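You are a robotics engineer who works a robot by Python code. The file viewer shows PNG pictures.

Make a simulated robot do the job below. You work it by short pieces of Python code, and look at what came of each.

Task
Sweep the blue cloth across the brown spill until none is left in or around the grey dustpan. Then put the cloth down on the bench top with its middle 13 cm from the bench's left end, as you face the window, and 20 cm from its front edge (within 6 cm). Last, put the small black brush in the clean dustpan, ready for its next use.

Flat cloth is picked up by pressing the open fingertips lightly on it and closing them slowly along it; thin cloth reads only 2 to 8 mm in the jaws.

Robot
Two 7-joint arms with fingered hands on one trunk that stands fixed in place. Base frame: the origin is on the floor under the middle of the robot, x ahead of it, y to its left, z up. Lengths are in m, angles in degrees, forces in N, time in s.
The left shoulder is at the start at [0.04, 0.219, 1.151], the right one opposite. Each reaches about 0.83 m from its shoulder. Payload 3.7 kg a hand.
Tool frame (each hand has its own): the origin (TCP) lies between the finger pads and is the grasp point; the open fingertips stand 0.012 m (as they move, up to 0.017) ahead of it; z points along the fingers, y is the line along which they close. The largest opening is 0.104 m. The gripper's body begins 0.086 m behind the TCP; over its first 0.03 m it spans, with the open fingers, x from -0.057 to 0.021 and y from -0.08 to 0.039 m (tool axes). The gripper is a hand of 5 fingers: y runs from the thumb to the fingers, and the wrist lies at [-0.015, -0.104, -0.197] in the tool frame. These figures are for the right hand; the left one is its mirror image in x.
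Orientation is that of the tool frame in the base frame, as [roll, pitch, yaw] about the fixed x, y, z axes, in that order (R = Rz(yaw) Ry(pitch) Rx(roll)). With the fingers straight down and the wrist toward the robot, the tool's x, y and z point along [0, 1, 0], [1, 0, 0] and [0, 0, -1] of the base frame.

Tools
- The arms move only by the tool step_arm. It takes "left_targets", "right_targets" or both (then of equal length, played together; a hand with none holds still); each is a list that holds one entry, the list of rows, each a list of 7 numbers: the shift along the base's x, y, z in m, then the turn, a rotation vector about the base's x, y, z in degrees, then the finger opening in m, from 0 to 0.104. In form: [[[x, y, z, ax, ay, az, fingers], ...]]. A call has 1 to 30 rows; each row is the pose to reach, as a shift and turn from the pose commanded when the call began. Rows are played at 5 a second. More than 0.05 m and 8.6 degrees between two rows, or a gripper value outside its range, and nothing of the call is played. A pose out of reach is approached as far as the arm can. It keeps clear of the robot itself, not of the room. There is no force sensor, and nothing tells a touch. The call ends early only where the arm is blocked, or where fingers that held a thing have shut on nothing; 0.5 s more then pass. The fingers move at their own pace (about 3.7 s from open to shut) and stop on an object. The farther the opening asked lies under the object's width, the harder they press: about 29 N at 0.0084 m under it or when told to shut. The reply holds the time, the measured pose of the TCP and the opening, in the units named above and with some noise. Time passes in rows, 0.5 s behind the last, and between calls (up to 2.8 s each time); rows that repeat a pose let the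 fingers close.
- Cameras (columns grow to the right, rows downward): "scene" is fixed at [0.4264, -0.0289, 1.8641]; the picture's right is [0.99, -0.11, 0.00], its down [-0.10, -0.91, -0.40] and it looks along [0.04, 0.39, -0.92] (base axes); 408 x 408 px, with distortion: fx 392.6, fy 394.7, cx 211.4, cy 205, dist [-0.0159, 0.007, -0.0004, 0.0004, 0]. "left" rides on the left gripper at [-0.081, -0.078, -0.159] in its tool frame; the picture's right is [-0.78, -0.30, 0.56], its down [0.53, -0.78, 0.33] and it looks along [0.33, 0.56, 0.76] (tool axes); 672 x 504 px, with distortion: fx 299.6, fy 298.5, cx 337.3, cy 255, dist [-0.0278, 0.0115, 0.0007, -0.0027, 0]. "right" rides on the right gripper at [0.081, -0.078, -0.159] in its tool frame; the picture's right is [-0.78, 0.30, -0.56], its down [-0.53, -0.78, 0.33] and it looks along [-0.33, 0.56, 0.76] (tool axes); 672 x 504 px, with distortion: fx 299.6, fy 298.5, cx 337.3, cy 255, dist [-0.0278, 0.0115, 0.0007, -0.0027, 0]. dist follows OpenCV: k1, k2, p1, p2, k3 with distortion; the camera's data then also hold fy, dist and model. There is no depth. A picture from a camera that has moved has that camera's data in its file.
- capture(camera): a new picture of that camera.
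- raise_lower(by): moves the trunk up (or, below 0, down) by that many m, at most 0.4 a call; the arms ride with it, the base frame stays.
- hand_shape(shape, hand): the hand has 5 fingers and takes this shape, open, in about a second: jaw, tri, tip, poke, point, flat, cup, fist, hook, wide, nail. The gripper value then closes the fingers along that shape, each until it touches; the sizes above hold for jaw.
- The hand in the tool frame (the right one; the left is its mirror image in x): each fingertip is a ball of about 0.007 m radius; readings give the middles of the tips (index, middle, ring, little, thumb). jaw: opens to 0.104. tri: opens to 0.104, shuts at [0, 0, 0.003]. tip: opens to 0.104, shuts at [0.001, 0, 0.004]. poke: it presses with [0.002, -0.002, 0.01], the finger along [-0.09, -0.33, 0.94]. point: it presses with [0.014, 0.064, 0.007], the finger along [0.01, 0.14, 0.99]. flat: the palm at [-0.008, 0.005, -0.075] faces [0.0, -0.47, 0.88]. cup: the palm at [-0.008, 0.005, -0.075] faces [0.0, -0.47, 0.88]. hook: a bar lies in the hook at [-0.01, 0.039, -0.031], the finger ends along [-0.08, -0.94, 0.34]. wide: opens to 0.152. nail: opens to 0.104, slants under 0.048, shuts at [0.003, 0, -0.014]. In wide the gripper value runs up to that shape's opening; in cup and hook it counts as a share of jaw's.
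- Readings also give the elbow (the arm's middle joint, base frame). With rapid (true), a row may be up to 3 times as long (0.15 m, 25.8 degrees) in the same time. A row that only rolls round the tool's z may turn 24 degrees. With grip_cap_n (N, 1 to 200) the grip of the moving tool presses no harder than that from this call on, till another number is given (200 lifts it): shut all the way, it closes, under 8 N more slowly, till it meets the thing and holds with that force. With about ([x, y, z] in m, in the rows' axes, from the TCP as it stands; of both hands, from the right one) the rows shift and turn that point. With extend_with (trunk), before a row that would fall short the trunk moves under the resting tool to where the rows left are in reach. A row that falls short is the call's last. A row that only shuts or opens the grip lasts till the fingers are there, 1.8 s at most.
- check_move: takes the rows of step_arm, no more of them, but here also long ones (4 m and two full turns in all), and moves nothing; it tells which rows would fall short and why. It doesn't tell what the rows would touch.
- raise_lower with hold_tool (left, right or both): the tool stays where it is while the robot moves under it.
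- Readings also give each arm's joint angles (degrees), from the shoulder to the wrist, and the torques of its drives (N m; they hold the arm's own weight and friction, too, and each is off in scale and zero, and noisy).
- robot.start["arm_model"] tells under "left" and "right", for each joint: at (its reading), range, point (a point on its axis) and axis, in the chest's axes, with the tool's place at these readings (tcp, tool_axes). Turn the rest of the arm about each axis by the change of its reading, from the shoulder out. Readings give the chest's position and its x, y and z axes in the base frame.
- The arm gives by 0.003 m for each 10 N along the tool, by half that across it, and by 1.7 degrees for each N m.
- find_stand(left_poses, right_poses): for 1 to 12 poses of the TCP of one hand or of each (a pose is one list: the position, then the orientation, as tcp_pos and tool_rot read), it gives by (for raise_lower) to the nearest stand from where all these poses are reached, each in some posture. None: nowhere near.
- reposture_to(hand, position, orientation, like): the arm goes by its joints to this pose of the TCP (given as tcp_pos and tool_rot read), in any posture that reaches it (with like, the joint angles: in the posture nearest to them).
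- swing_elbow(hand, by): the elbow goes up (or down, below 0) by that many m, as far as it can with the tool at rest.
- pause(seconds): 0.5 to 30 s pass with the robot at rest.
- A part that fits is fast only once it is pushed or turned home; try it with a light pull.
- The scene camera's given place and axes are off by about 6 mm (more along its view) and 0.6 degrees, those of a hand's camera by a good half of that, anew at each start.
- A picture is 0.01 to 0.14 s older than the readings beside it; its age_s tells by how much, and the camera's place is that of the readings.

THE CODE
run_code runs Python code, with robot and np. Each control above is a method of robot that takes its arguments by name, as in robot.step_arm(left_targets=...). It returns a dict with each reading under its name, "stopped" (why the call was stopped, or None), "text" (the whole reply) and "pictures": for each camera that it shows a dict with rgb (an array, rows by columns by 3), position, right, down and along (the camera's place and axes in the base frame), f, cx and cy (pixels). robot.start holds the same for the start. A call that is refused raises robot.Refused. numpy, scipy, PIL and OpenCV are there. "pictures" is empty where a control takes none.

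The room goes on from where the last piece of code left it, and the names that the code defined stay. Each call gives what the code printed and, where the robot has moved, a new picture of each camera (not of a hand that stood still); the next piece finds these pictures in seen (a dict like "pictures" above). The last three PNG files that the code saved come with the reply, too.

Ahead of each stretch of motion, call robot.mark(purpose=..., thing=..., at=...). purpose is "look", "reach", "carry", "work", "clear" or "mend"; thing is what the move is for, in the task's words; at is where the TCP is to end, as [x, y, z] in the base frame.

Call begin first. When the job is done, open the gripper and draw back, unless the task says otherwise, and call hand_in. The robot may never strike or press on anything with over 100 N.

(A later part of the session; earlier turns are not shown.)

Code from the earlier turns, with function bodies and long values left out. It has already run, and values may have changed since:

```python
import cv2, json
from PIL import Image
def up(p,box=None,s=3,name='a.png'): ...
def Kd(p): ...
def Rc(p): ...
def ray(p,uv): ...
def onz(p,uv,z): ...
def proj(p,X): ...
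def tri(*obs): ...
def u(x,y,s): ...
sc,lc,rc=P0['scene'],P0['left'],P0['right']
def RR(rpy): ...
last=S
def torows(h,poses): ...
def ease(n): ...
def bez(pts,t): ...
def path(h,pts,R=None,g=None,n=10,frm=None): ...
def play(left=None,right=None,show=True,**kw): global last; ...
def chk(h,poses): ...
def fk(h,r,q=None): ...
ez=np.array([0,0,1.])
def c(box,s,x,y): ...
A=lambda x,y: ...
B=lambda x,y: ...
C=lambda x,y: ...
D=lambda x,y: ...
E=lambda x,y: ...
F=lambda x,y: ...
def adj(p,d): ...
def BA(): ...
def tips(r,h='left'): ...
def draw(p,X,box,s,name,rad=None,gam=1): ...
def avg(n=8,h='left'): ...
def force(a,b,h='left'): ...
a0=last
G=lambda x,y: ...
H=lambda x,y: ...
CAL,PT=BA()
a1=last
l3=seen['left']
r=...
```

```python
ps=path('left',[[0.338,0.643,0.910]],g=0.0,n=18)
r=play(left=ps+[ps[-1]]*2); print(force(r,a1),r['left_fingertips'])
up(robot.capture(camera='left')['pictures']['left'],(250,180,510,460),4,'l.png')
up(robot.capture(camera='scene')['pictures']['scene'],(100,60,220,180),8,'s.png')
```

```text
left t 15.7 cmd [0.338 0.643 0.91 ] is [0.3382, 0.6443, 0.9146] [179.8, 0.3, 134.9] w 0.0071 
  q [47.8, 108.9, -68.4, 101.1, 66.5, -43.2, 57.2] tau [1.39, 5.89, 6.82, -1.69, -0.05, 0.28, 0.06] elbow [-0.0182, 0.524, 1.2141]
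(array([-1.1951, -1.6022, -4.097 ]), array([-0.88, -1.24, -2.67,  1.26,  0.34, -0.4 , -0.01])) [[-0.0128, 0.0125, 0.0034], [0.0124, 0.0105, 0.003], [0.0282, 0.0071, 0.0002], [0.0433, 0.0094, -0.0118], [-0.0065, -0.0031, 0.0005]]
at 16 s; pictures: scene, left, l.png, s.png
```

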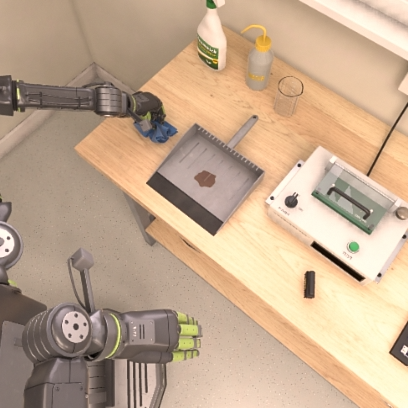

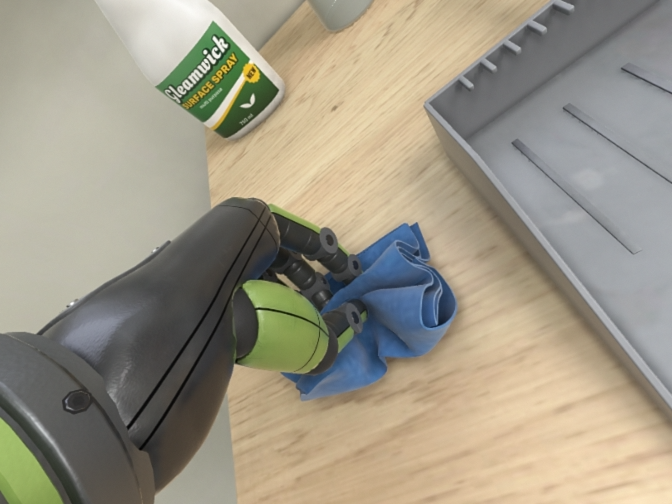

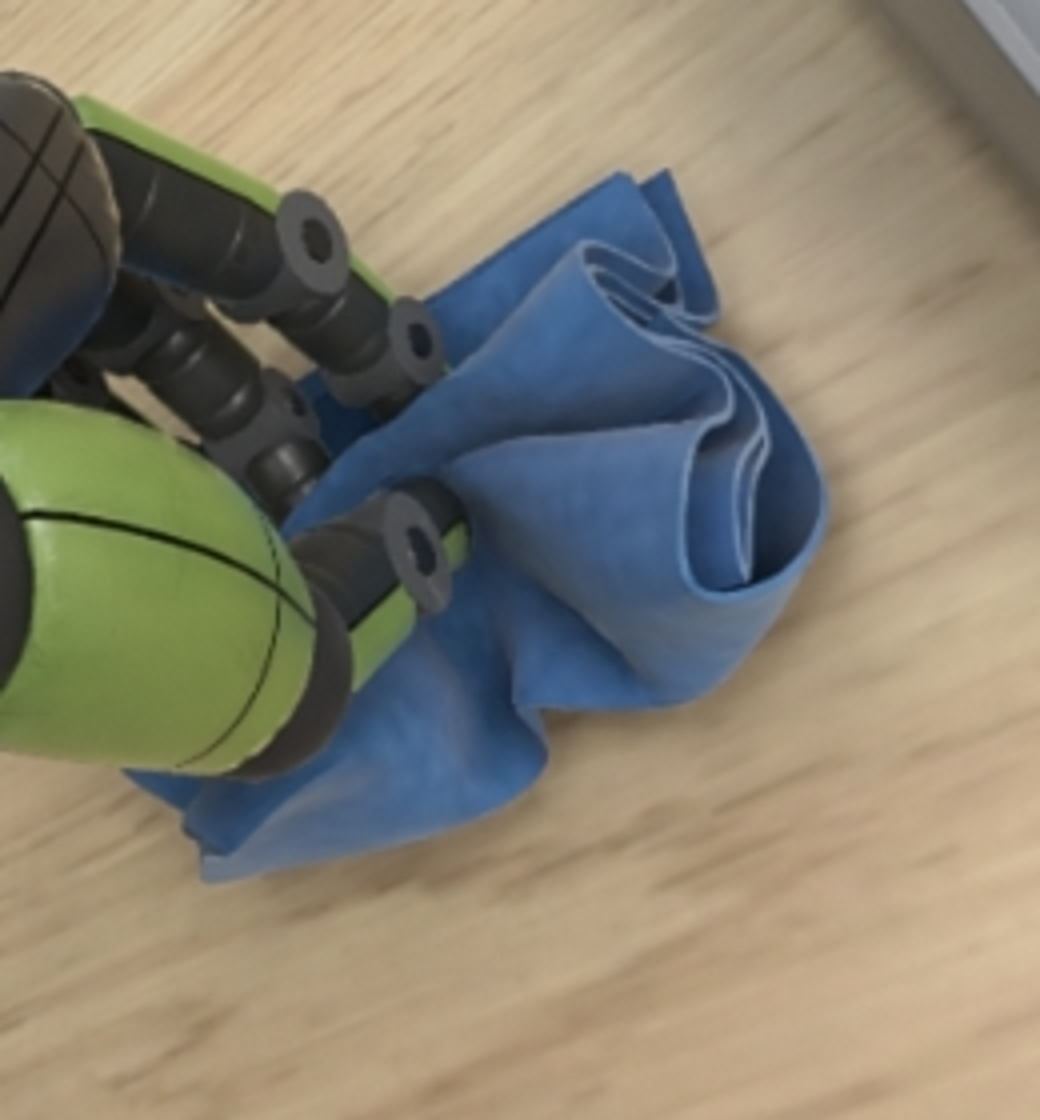

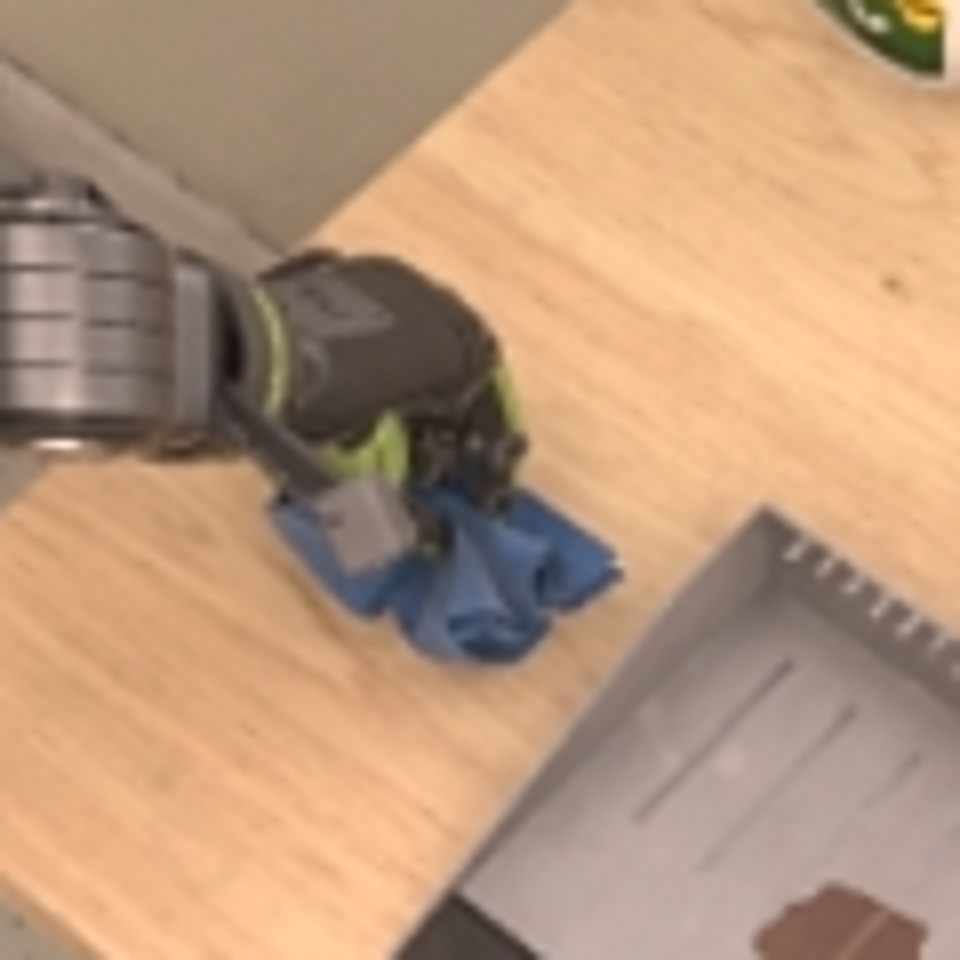

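```python
cs=lambda p:adj(p,CAL['scene']); cl=lambda p:adj(p,CAL['left']); cr=lambda p:adj(p,CAL['right'])
e1=PT['panFR']-PT['panFL'];e1[2]=0;e1/=np.linalg.norm(e1);e2=np.array([-e1[1],e1[0],0])
O=(PT['panFR']+PT['panFL'])/2;O[2]=0
pan=lambda a,b,z:O+a*e1+b*e2+z*ez
topan=lambda X:np.array([(X-O)@e1,(X-O)@e2,X[2]])
print(e1,O,topan(PT['panBL']),topan(PT['panBR']),topan(PT['lipL']))
for xy in [(640,485),(688,495),(705,572),(655,660),(635,670),(560,620),(572,512)]: print(topan(onz(cl(lc),E(*xy),0.903)))
robot.mark(purpose='carry',thing='blue cloth',at=[float(v) for v in pan(-0.045,0.115,0.93)])
r=play(left=path('left',[[0.338,0.643,0.98],[0.352,0.618,1.03]],n=9)); print(r['left_fingertips'])
up(robot.capture(camera='scene')['pictures']['scene'],(100,60,220,180),8,'s.png')
```

```text
[ 0.705  -0.7092  0.    ] [0.392  0.3778 0.    ] [-0.121   0.2145  0.9473] [0.1213 0.215  0.9471] [-0.1174  0.0453  0.9042]
[0.0278 0.1199 0.903 ]
[0.0276 0.1024 0.903 ]
[0.0054 0.0882 0.903 ]
[-0.0241  0.0946  0.903 ]
[-0.0286  0.1     0.903 ]
[-0.0197  0.1313  0.903 ]
[0.0149 0.1406 0.903 ]
left t 18.1 cmd [0.352 0.618 1.03 ] is [0.3521, 0.6166, 1.0313] [-179.9, 0.3, 134.9] w 0.0048 
  q [49.6, 110.4, -47.8, 103.3, 76.6, -64.1, 49.0] tau [2.34, 6.36, 10.15, -3.04, -0.44, 0.6, 0.08] elbow [-0.0225, 0.5202, 1.2252]
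[[-0.0008, 0.0163, 0.0048], [0.0107, 0.0065, 0.0023], [0.0281, 0.0047, 0.0], [0.0431, 0.0074, -0.0132], [-0.0064, 0.0015, -0.0009]]
at 18 s; pictures: scene, left, s.png
```

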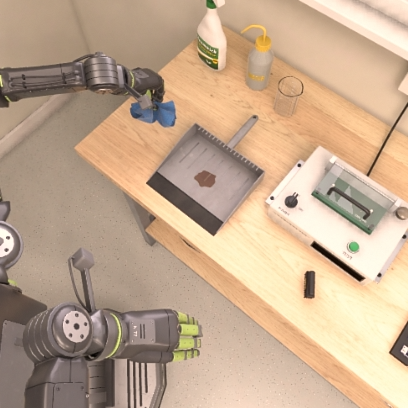

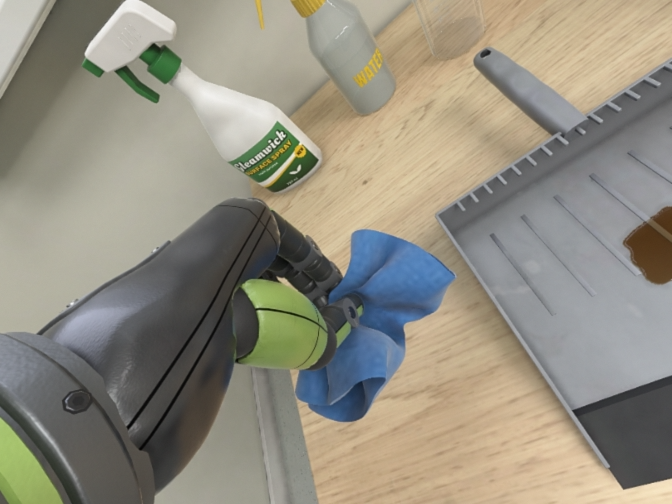

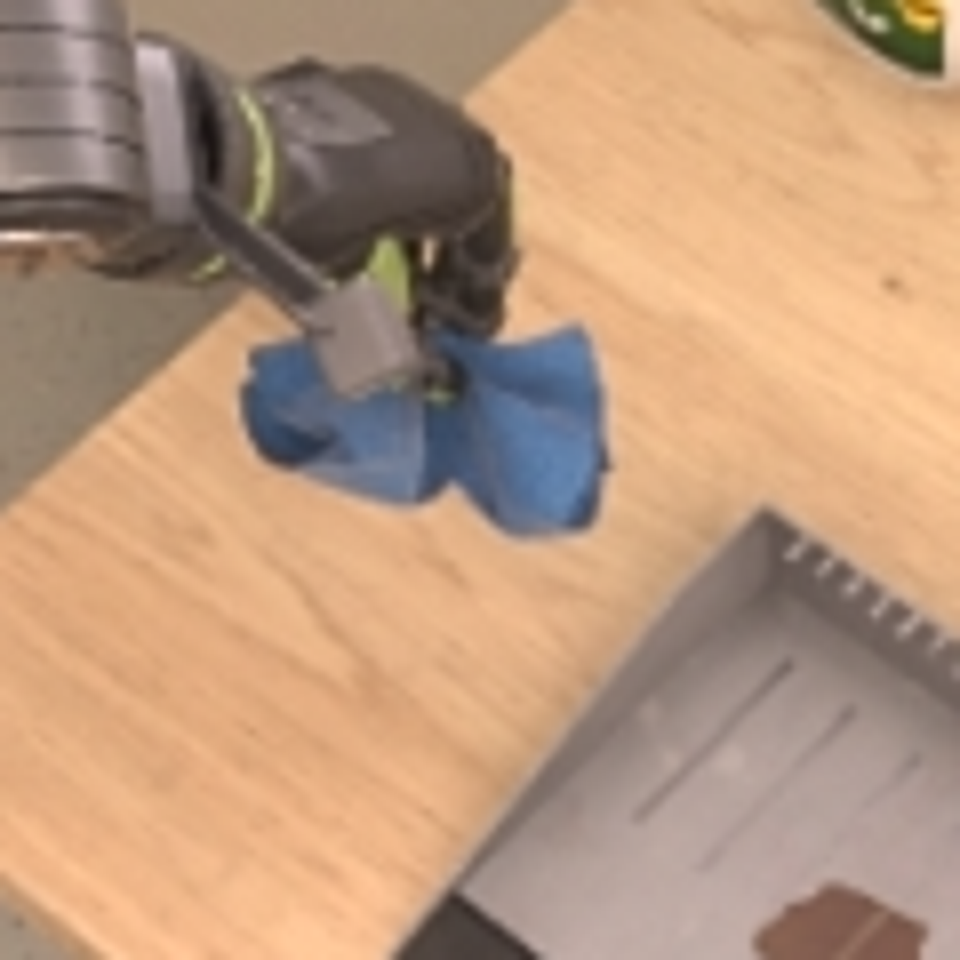

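```python
l4=robot.capture(camera='left')['pictures']['left']; s4=robot.capture(camera='scene')['pictures']['scene']
up(l4,(250,190,480,440),5,'l.png')
I=lambda x,y:c((100,60),8,x,y)
print(tri((cs(s4),I(582,324)),(cl(l4),(353,231))))
print(tri((cs(s4),I(612,465)),(cl(l4),(455,276))))
print(tri((cs(s4),I(452,482)),(cl(l4),(404,324))))
print(tri((cs(s4),I(250,350)),(cl(l4),(296,398))))
```

```text
(array([0.4022, 0.6259, 1.0367]), [0.0001, 0.0001])
(array([0.3983, 0.5635, 1.0332]), [0.0124, 0.0124])
(array([0.356 , 0.5807, 1.0197]), [0.0001, 0.0001])
(array([0.2955, 0.6208, 1.0419]), [0.0006, 0.0006])
at 18 s; pictures: l.png
```

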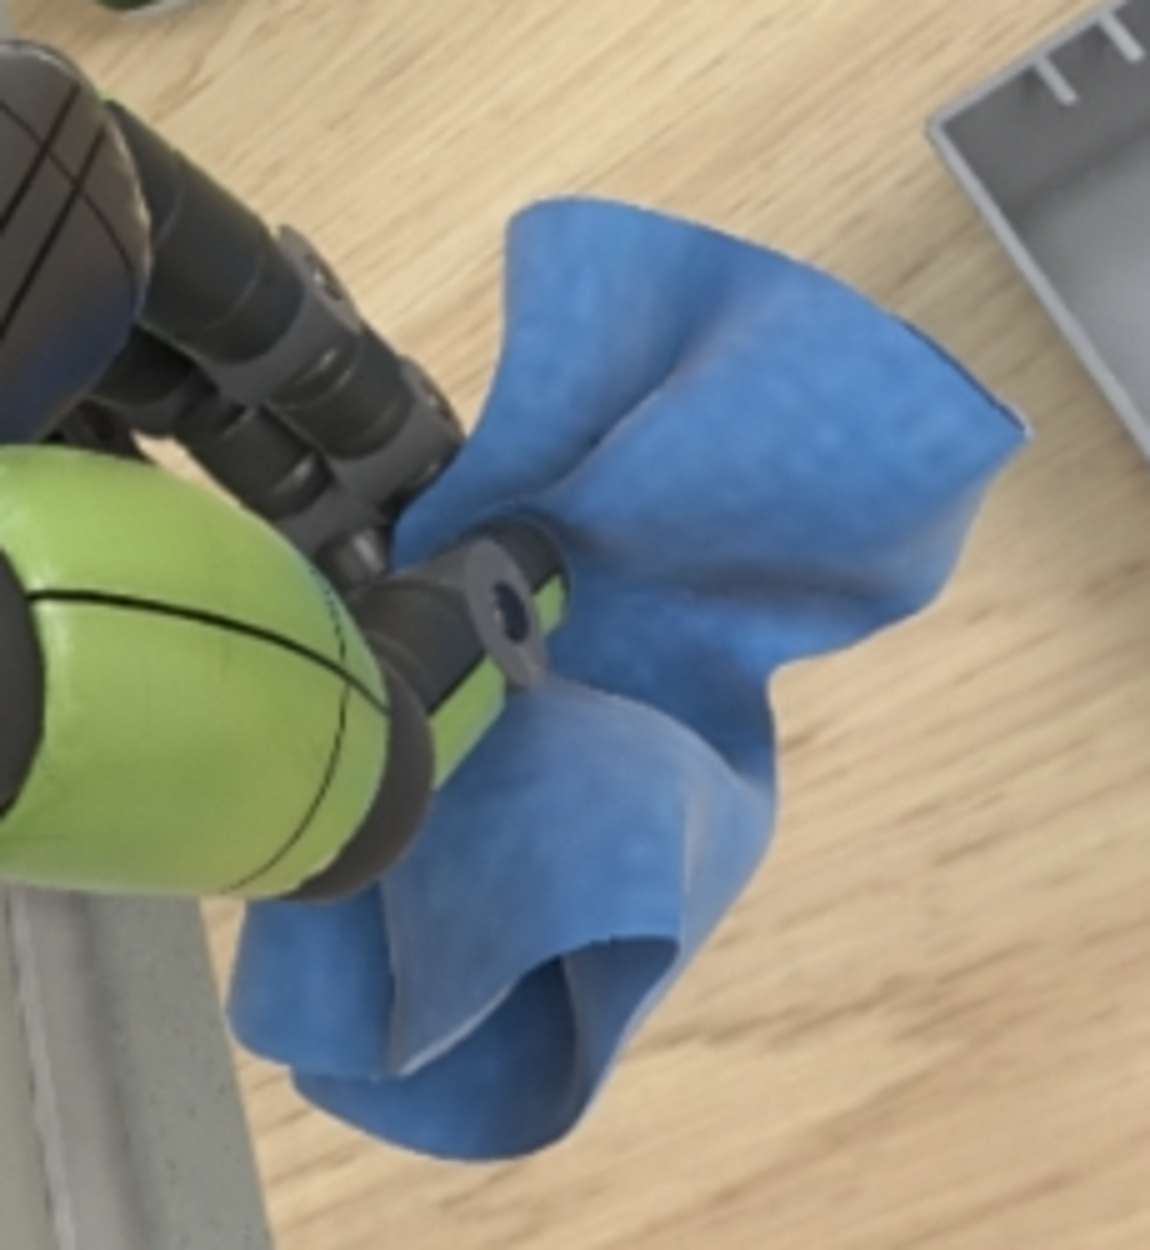

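```python
robot.mark(purpose='carry',thing='blue cloth',at=[float(v) for v in pan(0,0.07,0.922)])
r=play(left=path('left',[pan(-0.02,0.08,1.04),pan(0,0.07,1.01),pan(0,0.07,0.935)],n=14)); print(r['left_fingertips']); b0=r
def look(box=(200,80,560,440),s=3,sbox=(130,100,280,250)):
    global L,SC
    L=robot.capture(camera='left')['pictures']['left']; SC=robot.capture(camera='scene')['pictures']['scene']
    up(L,box,s,'l.png'); up(SC,sbox,7,'s.png')
look()
```

```text
left t 21.7 cmd [0.4416 0.4271 0.935 ] is [0.4421, 0.4279, 0.9359] [-179.9, 0.2, 134.9] w 0.0048 
  q [42.5, 75.4, -39.1, 118.5, 45.9, -92.4, 78.6] tau [6.88, 6.1, 9.32, -0.83, -0.54, 0.2, 0.06] elbow [0.1124, 0.5255, 1.0945]
[[-0.0008, 0.0163, 0.0048], [0.0107, 0.0065, 0.0023], [0.0281, 0.0047, 0.0], [0.0431, 0.0074, -0.0132], [-0.0064, 0.0015, -0.0009]]
at 22 s; pictures: scene, left, l.png, s.png
```

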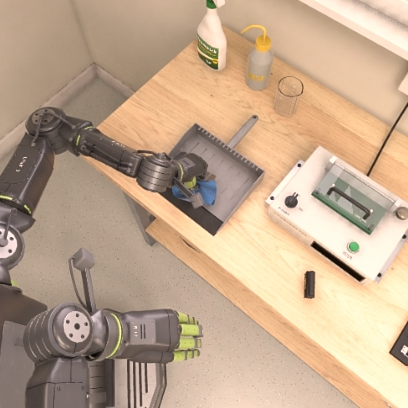

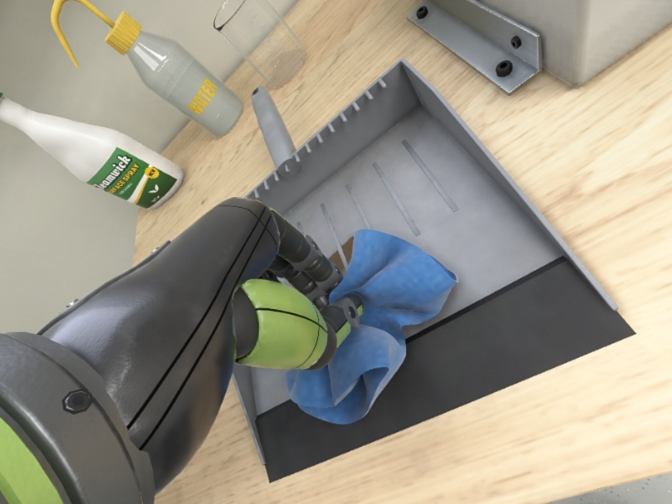

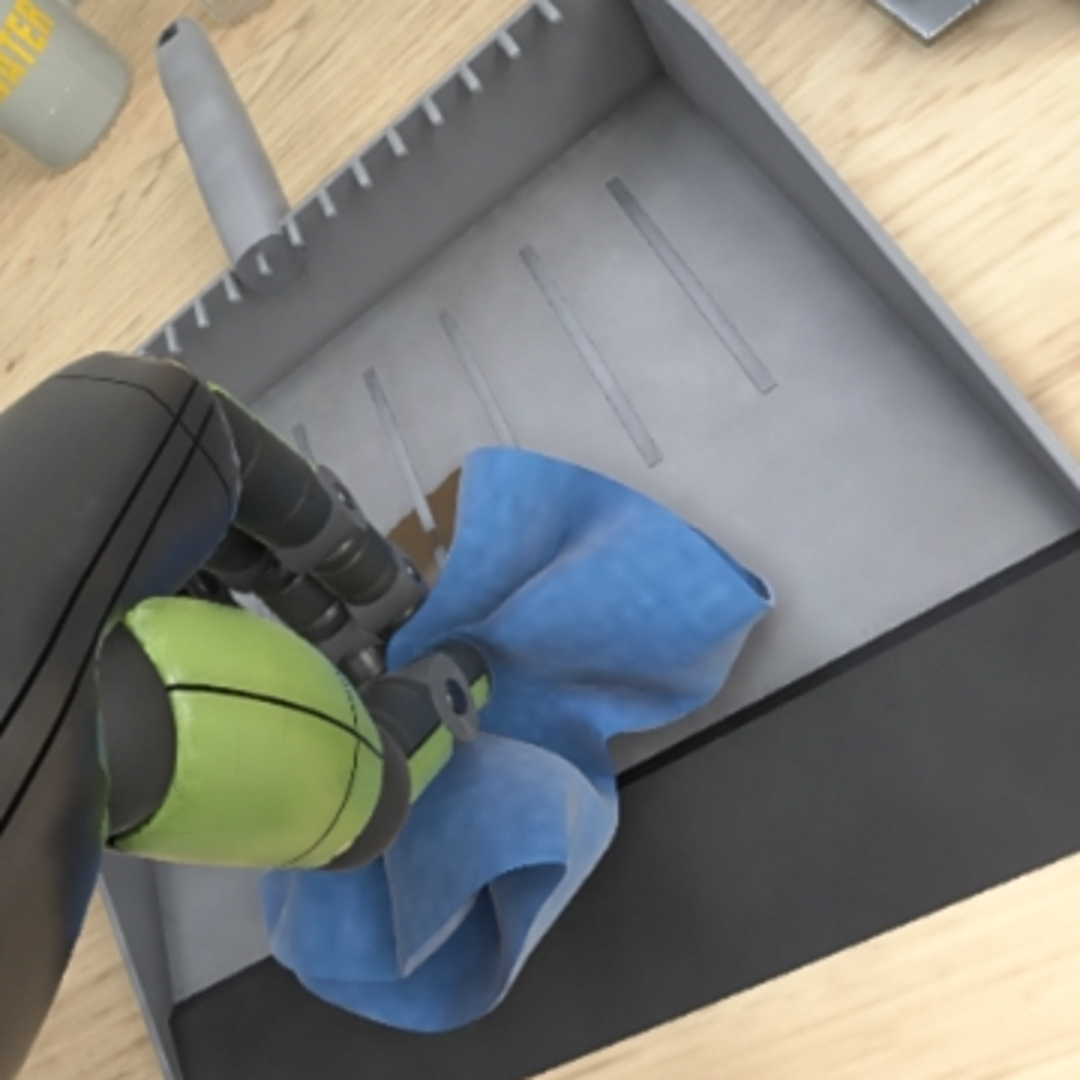

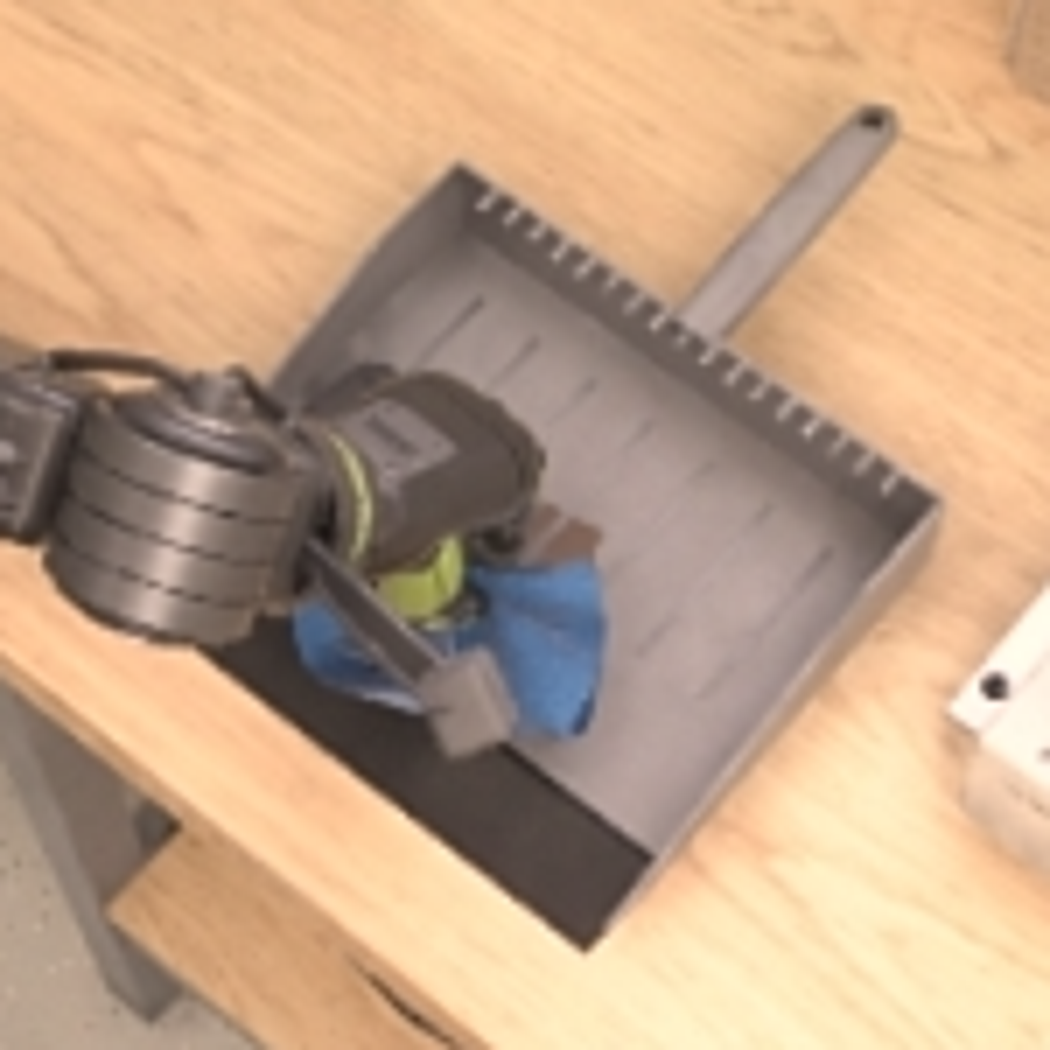

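```python
robot.mark(purpose='work',thing='brown spill',at=[float(v) for v in pan(0,0.155,0.92)])
r=play(left=path('left',[pan(0,0.07,0.920)],n=4)); f=force(r,b0); print(f,r['left_fingertips'])
if f[0][2]>-6:
    r=play(left=path('left',[pan(0,0.155,0.920)],n=10)); print(force(r,b0),r['left_fingertips'])
look()
```

```text
left t 23.3 cmd [0.4416 0.4271 0.92  ] is [0.4411, 0.4278, 0.9224] [180.0, 0.2, 134.9] w 0.0048 
  q [40.6, 75.2, -39.9, 118.2, 44.3, -90.5, 79.8] tau [5.46, 5.5, 7.71, -0.98, -0.27, 0.21, -0.04] elbow [0.1086, 0.5225, 1.089]
(array([ 0.6928,  0.0509, -3.9811]), array([-1.42, -0.6 , -1.61, -0.15,  0.27,  0.01, -0.1 ])) [[-0.0008, 0.0163, 0.0048], [0.0107, 0.0065, 0.0023], [0.0281, 0.0047, 0.0], [0.0431, 0.0074, -0.0132], [-0.0064, 0.0015, -0.0009]]
left t 26.3 cmd [0.5019 0.4871 0.92  ] is [0.5008, 0.4857, 0.9221] [-179.8, 0.2, 134.8] w 0.0048 
  q [45.4, 69.4, -39.4, 98.9, 43.2, -84.2, 65.5] tau [7.17, 6.06, 8.8, -0.49, -0.41, 0.31, 0.05] elbow [0.1391, 0.512, 1.0737]
(array([ 0.0334, -0.7216,  0.1337]), array([ 0.29, -0.04, -0.52,  0.34,  0.13,  0.11, -0.01])) [[-0.0008, 0.0163, 0.0048], [0.0107, 0.0065, 0.0023], [0.0281, 0.0047, 0.0], [0.0431, 0.0074, -0.0132], [-0.0064, 0.0015, -0.0009]]
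at 26 s; pictures: scene, left, l.png, s.png
```

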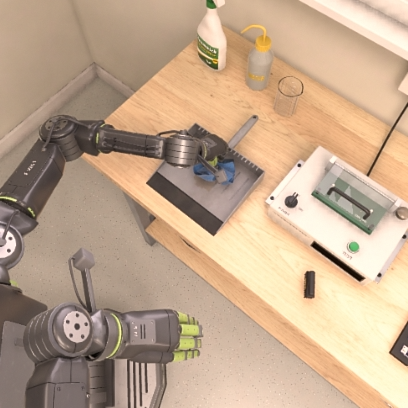

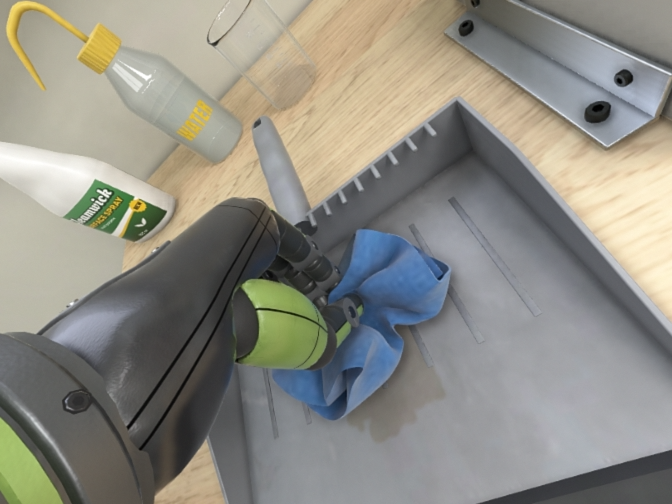

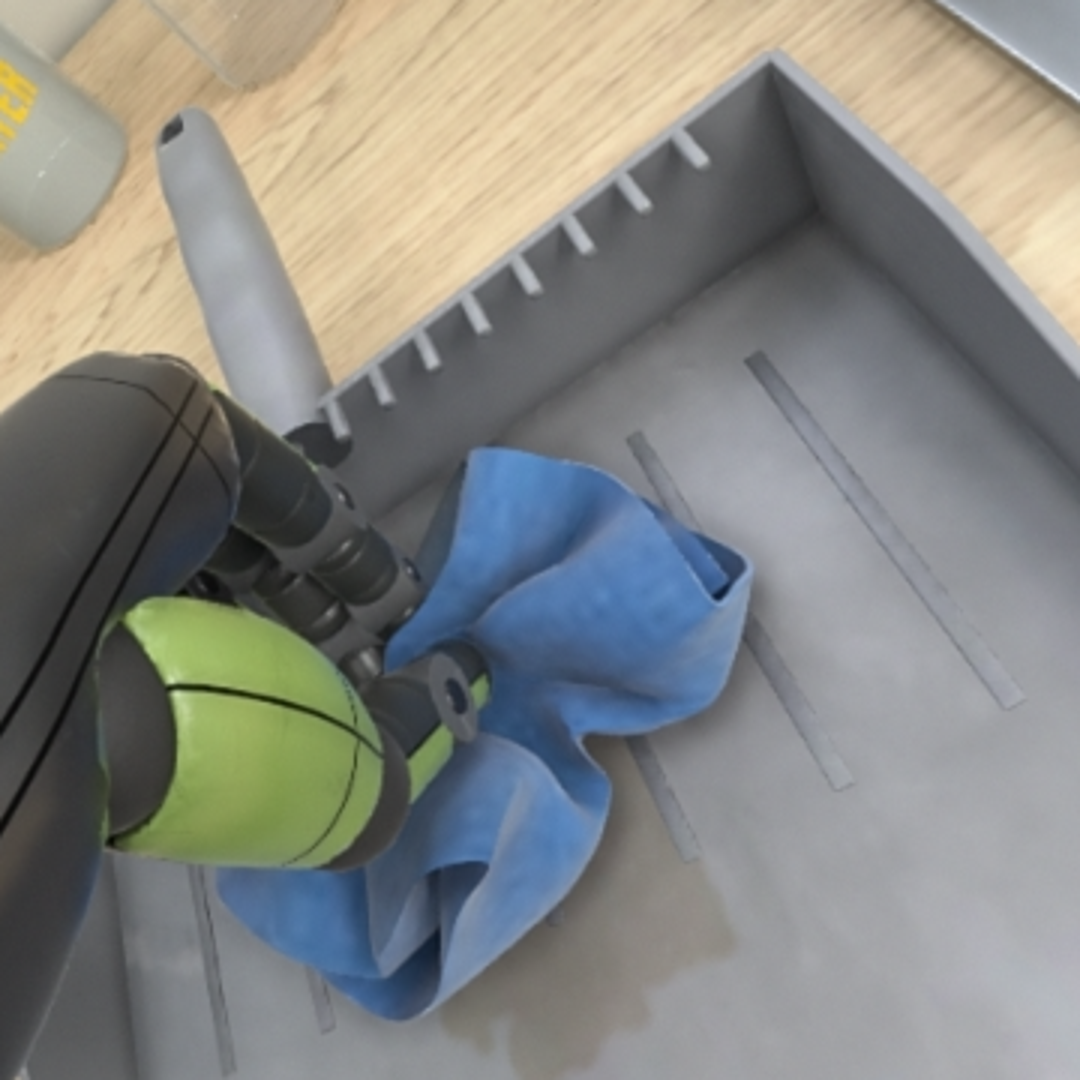

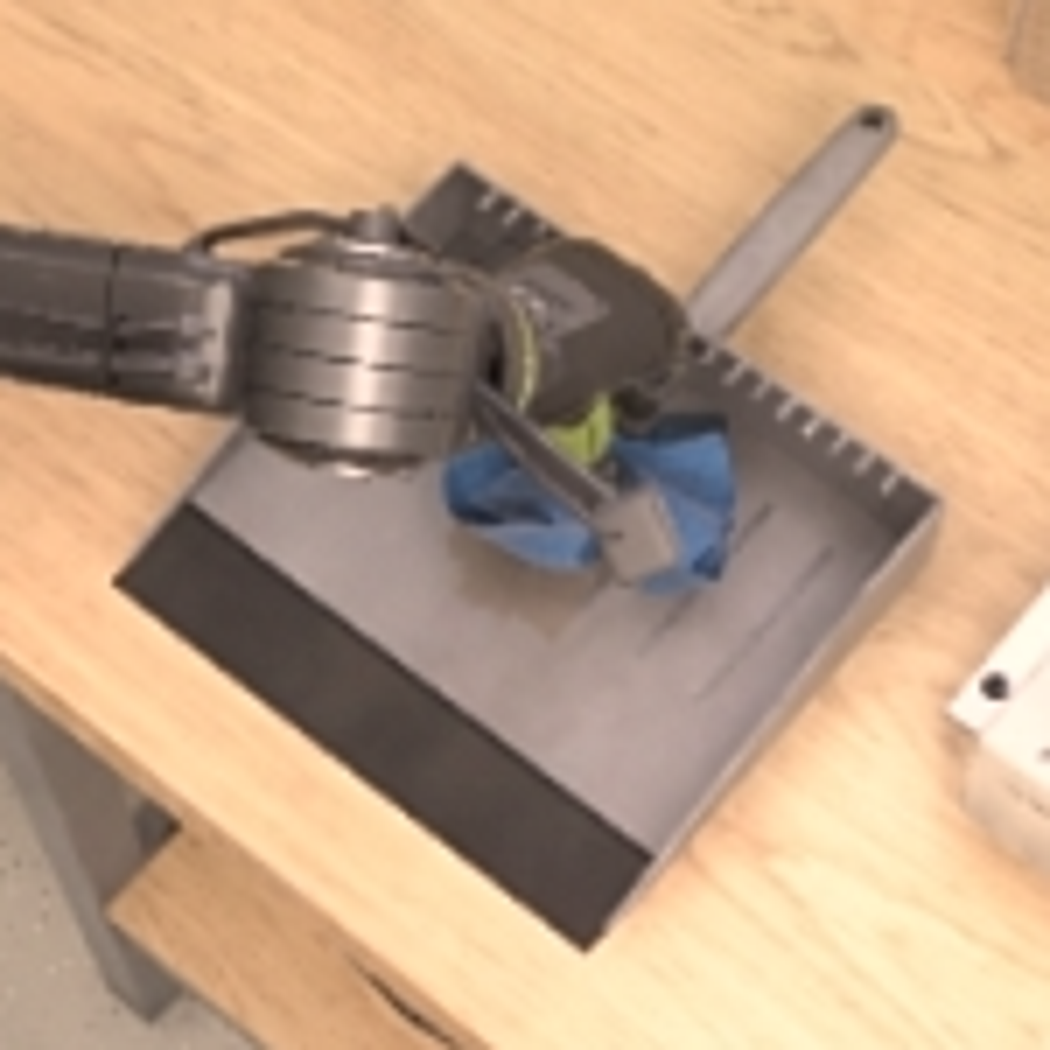

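```python
def ortho(p,z=0.903,s=4000,a=(-0.14,0.14),b=(-0.03,0.24)):
    aa,bb=np.meshgrid(np.arange(a[0],a[1],1/s),np.arange(b[1],b[0],-1/s))
    X=O+aa[...,None]*e1+bb[...,None]*e2+z*ez
    cc=(X-p['position'])@Rc(p); x=cc[...,0]/cc[...,2]; y=cc[...,1]/cc[...,2]; k1,k2,p1,p2,_=p['dist']; r2=x*x+y*y; k=1+k1*r2+k2*r2*r2
    xd=x*k+2*p1*x*y+p2*(r2+2*x*x); yd=y*k+p1*(r2+2*y*y)+2*p2*x*y
    return cv2.remap(p['rgb'],(xd*p['f']+p['cx']).astype(np.float32),(yd*p['fy']+p['cy']).astype(np.float32),cv2.INTER_CUBIC)
def brown(im,sig=3):
    f=cv2.GaussianBlur(im.astype(np.float32),(0,0),sig); d=(f[...,0]-f[...,2])/(f.mean(2)+1)
    m=np.median(d[(np.abs(d-np.median(d[150:400,80:480]))<0.08)&(f.mean(2)>60)])
    return cv2.applyColorMap(np.clip(128+(d-m)*1000,0,255).astype(np.uint8),cv2.COLORMAP_JET)[...,::-1]
def grid(im,s=2000):
    im=np.ascontiguousarray(im)
    for a in np.arange(-.1,.11,.05):
        for b in np.arange(0,.21,.05): cv2.drawMarker(im,(int((a+.14)*s),int((.24-b)*s)),(255,255,255),cv2.MARKER_CROSS,7)
    return im
def maps():
    o1=ortho(cl(L),s=2000);o2=ortho(cs(SC),s=2000)
    Image.fromarray(np.vstack([np.hstack([grid(o1.copy()),grid(o2.copy())]),np.hstack([grid(brown(o1)),grid(brown(o2,5))])])).save('r.png')
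r=play(left=path('left',[pan(0,0.07,0.919)],n=10)); print(force(r,b0),r['left_fingertips'])
look(); maps()
```

```text
left t 28.6 cmd [0.4416 0.4271 0.919 ] is [0.4418, 0.4265, 0.9209] [179.9, 0.2, 134.8] w 0.0048 
  q [39.3, 75.1, -38.7, 118.4, 43.9, -90.6, 79.7] tau [5.62, 4.67, 7.07, -0.77, -0.11, -0.05, 0.0] elbow [0.111, 0.5222, 1.0878]
(array([-0.5131, -0.3639, -4.1168]), array([-1.26, -1.43, -2.25,  0.06,  0.43, -0.25, -0.06])) [[-0.0008, 0.0163, 0.0048], [0.0107, 0.0065, 0.0023], [0.0281, 0.0047, 0.0], [0.0431, 0.0074, -0.0132], [-0.0064, 0.0015, -0.0009]]
at 29 s; pictures: scene, left, l.png, s.png, r.png
```

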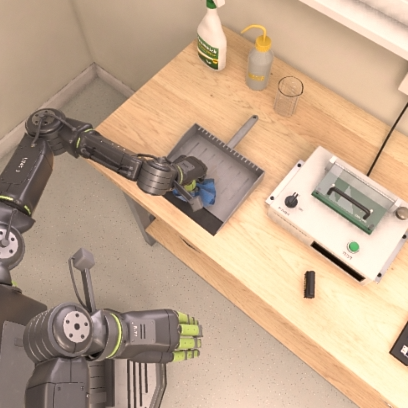

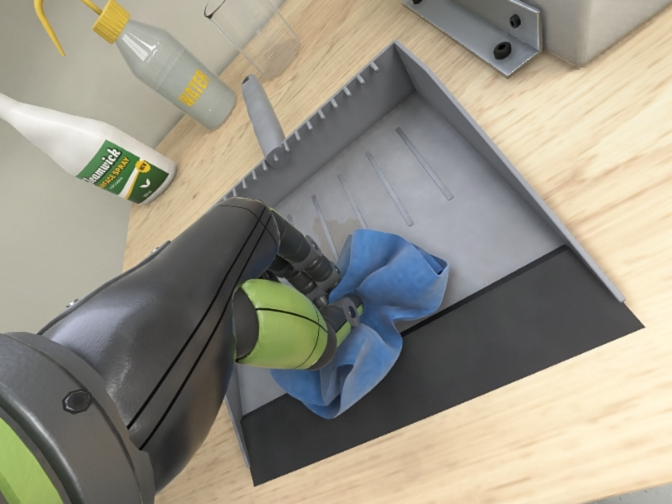

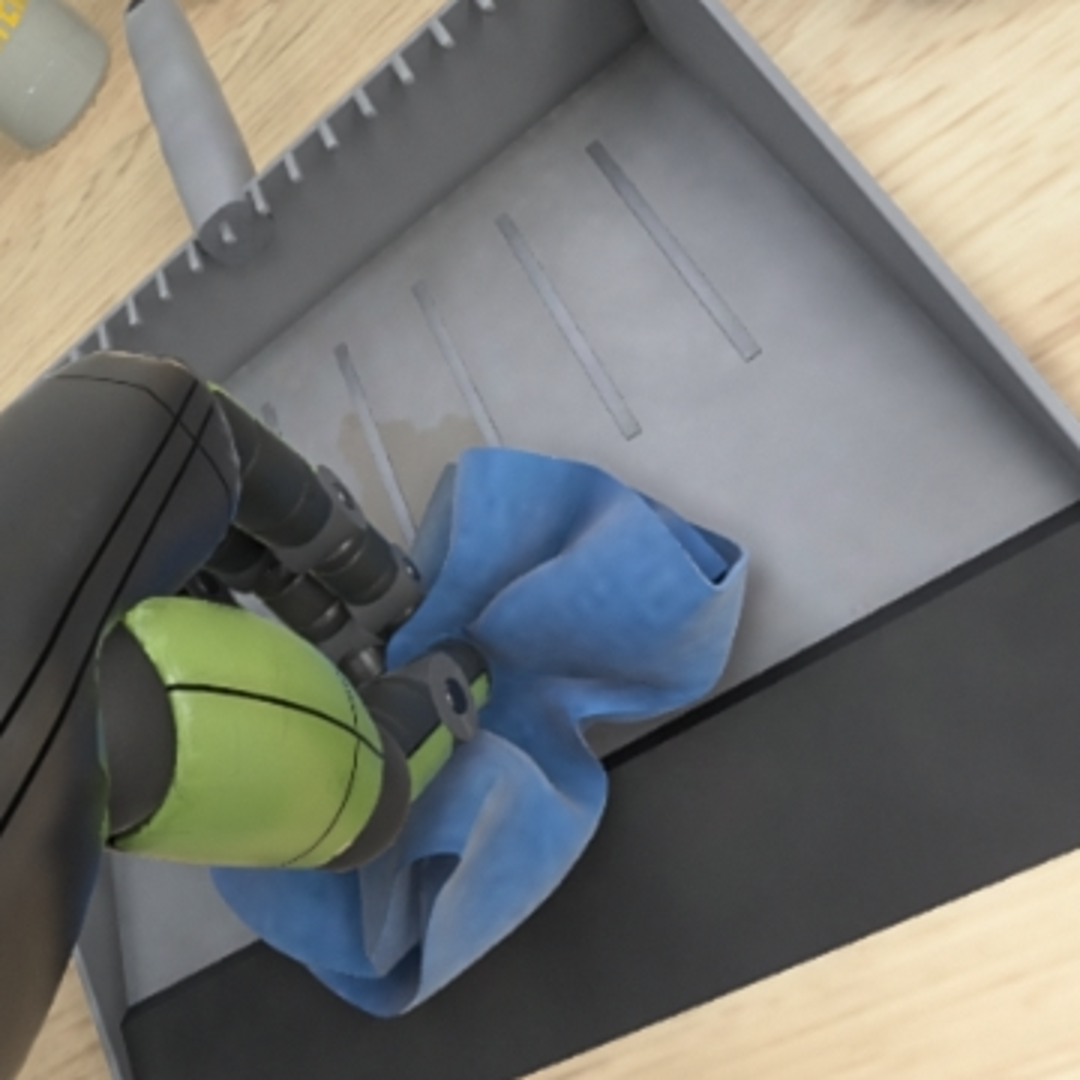

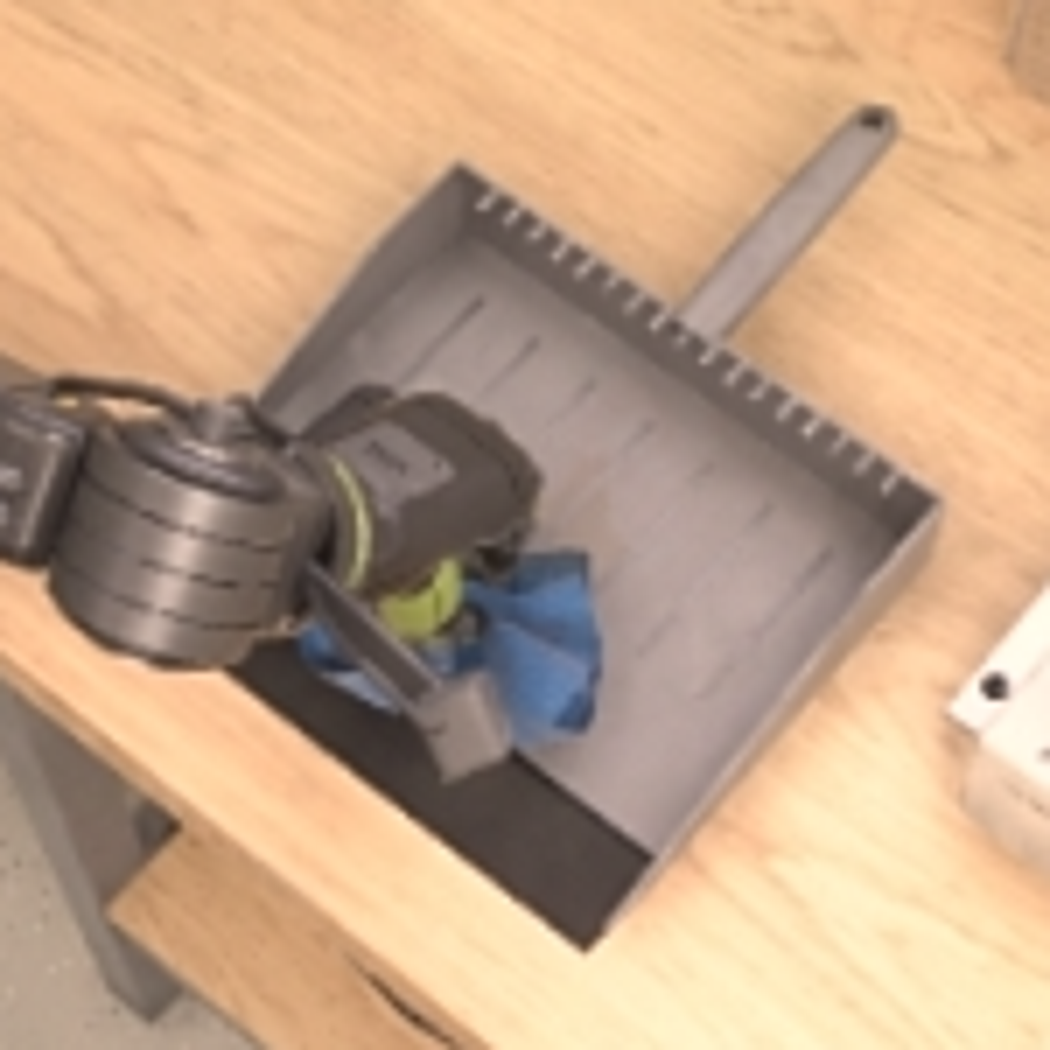

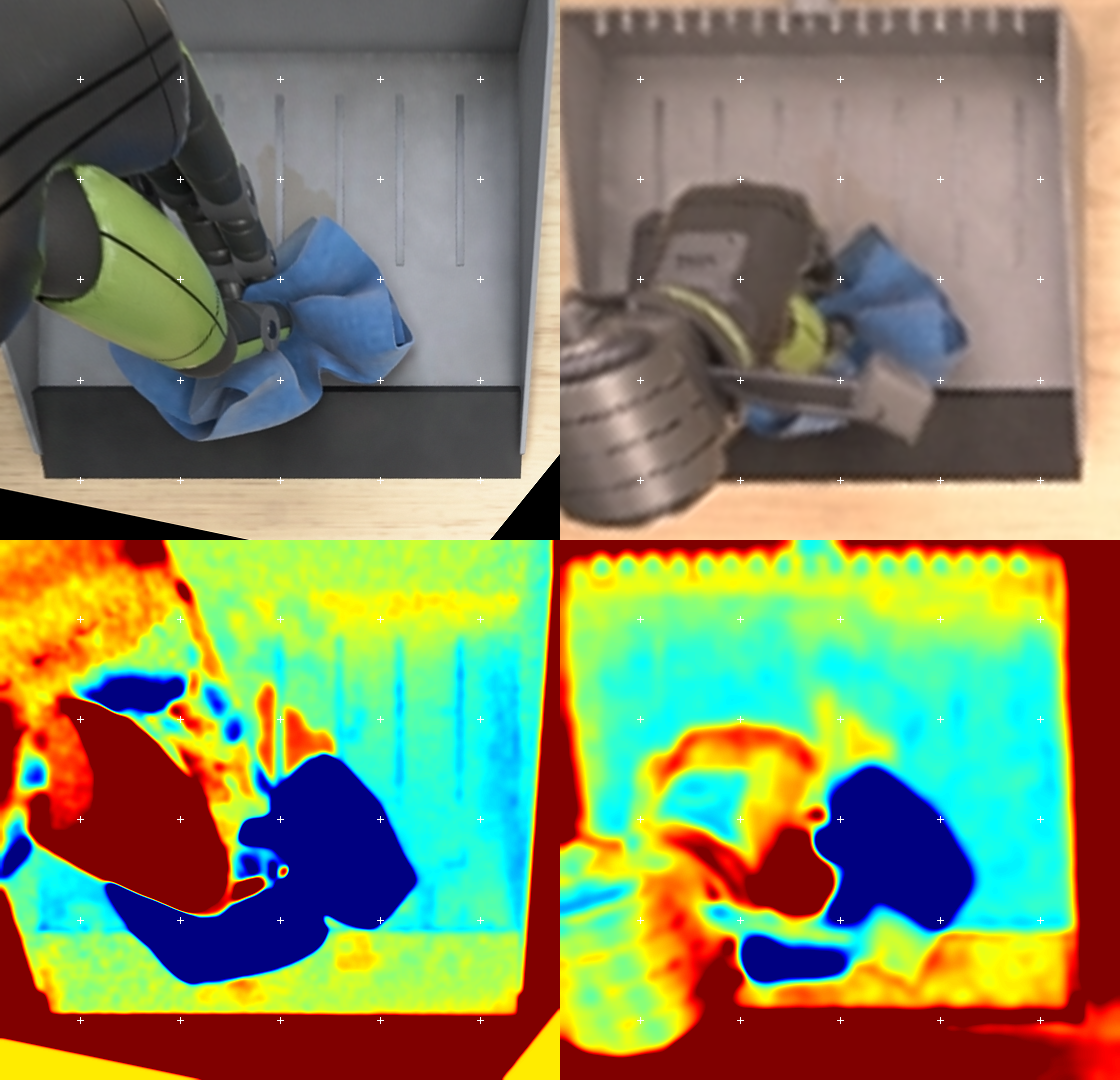

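```python
def strokes(pts,n=8):
    out=[];frm=None
    for p in pts:
        out+=path('left',[p],n=n,frm=frm); frm=out[-1]
    return out
r=play(left=strokes([pan(-0.008,0.162,0.9185),pan(0.0,0.078,0.9185),pan(0.005,0.162,0.9185)])); print(force(r,b0),r['left_fingertips'])
look(box=(200,140,560,500)); maps()
```

```text
left t 33.8 cmd [0.5104 0.4884 0.9185] is [0.5103, 0.4857, 0.9207] [-179.9, 0.3, 134.9] w 0.0047 
  q [46.5, 67.5, -39.5, 96.7, 42.3, -84.5, 64.1] tau [6.8, 5.81, 8.17, -0.36, -0.48, 0.5, 0.11] elbow [0.1487, 0.5068, 1.067]
(array([ 1.4294, -0.5161, -1.0964]), array([-0.08, -0.29, -1.15,  0.47,  0.06,  0.3 ,  0.05])) [[-0.0008, 0.0163, 0.0048], [0.0107, 0.0065, 0.0023], [0.0281, 0.0047, 0.0], [0.0431, 0.0074, -0.0132], [-0.0064, 0.0015, -0.0009]]
at 34 s; pictures: scene, left, l.png, s.png, r.png
```

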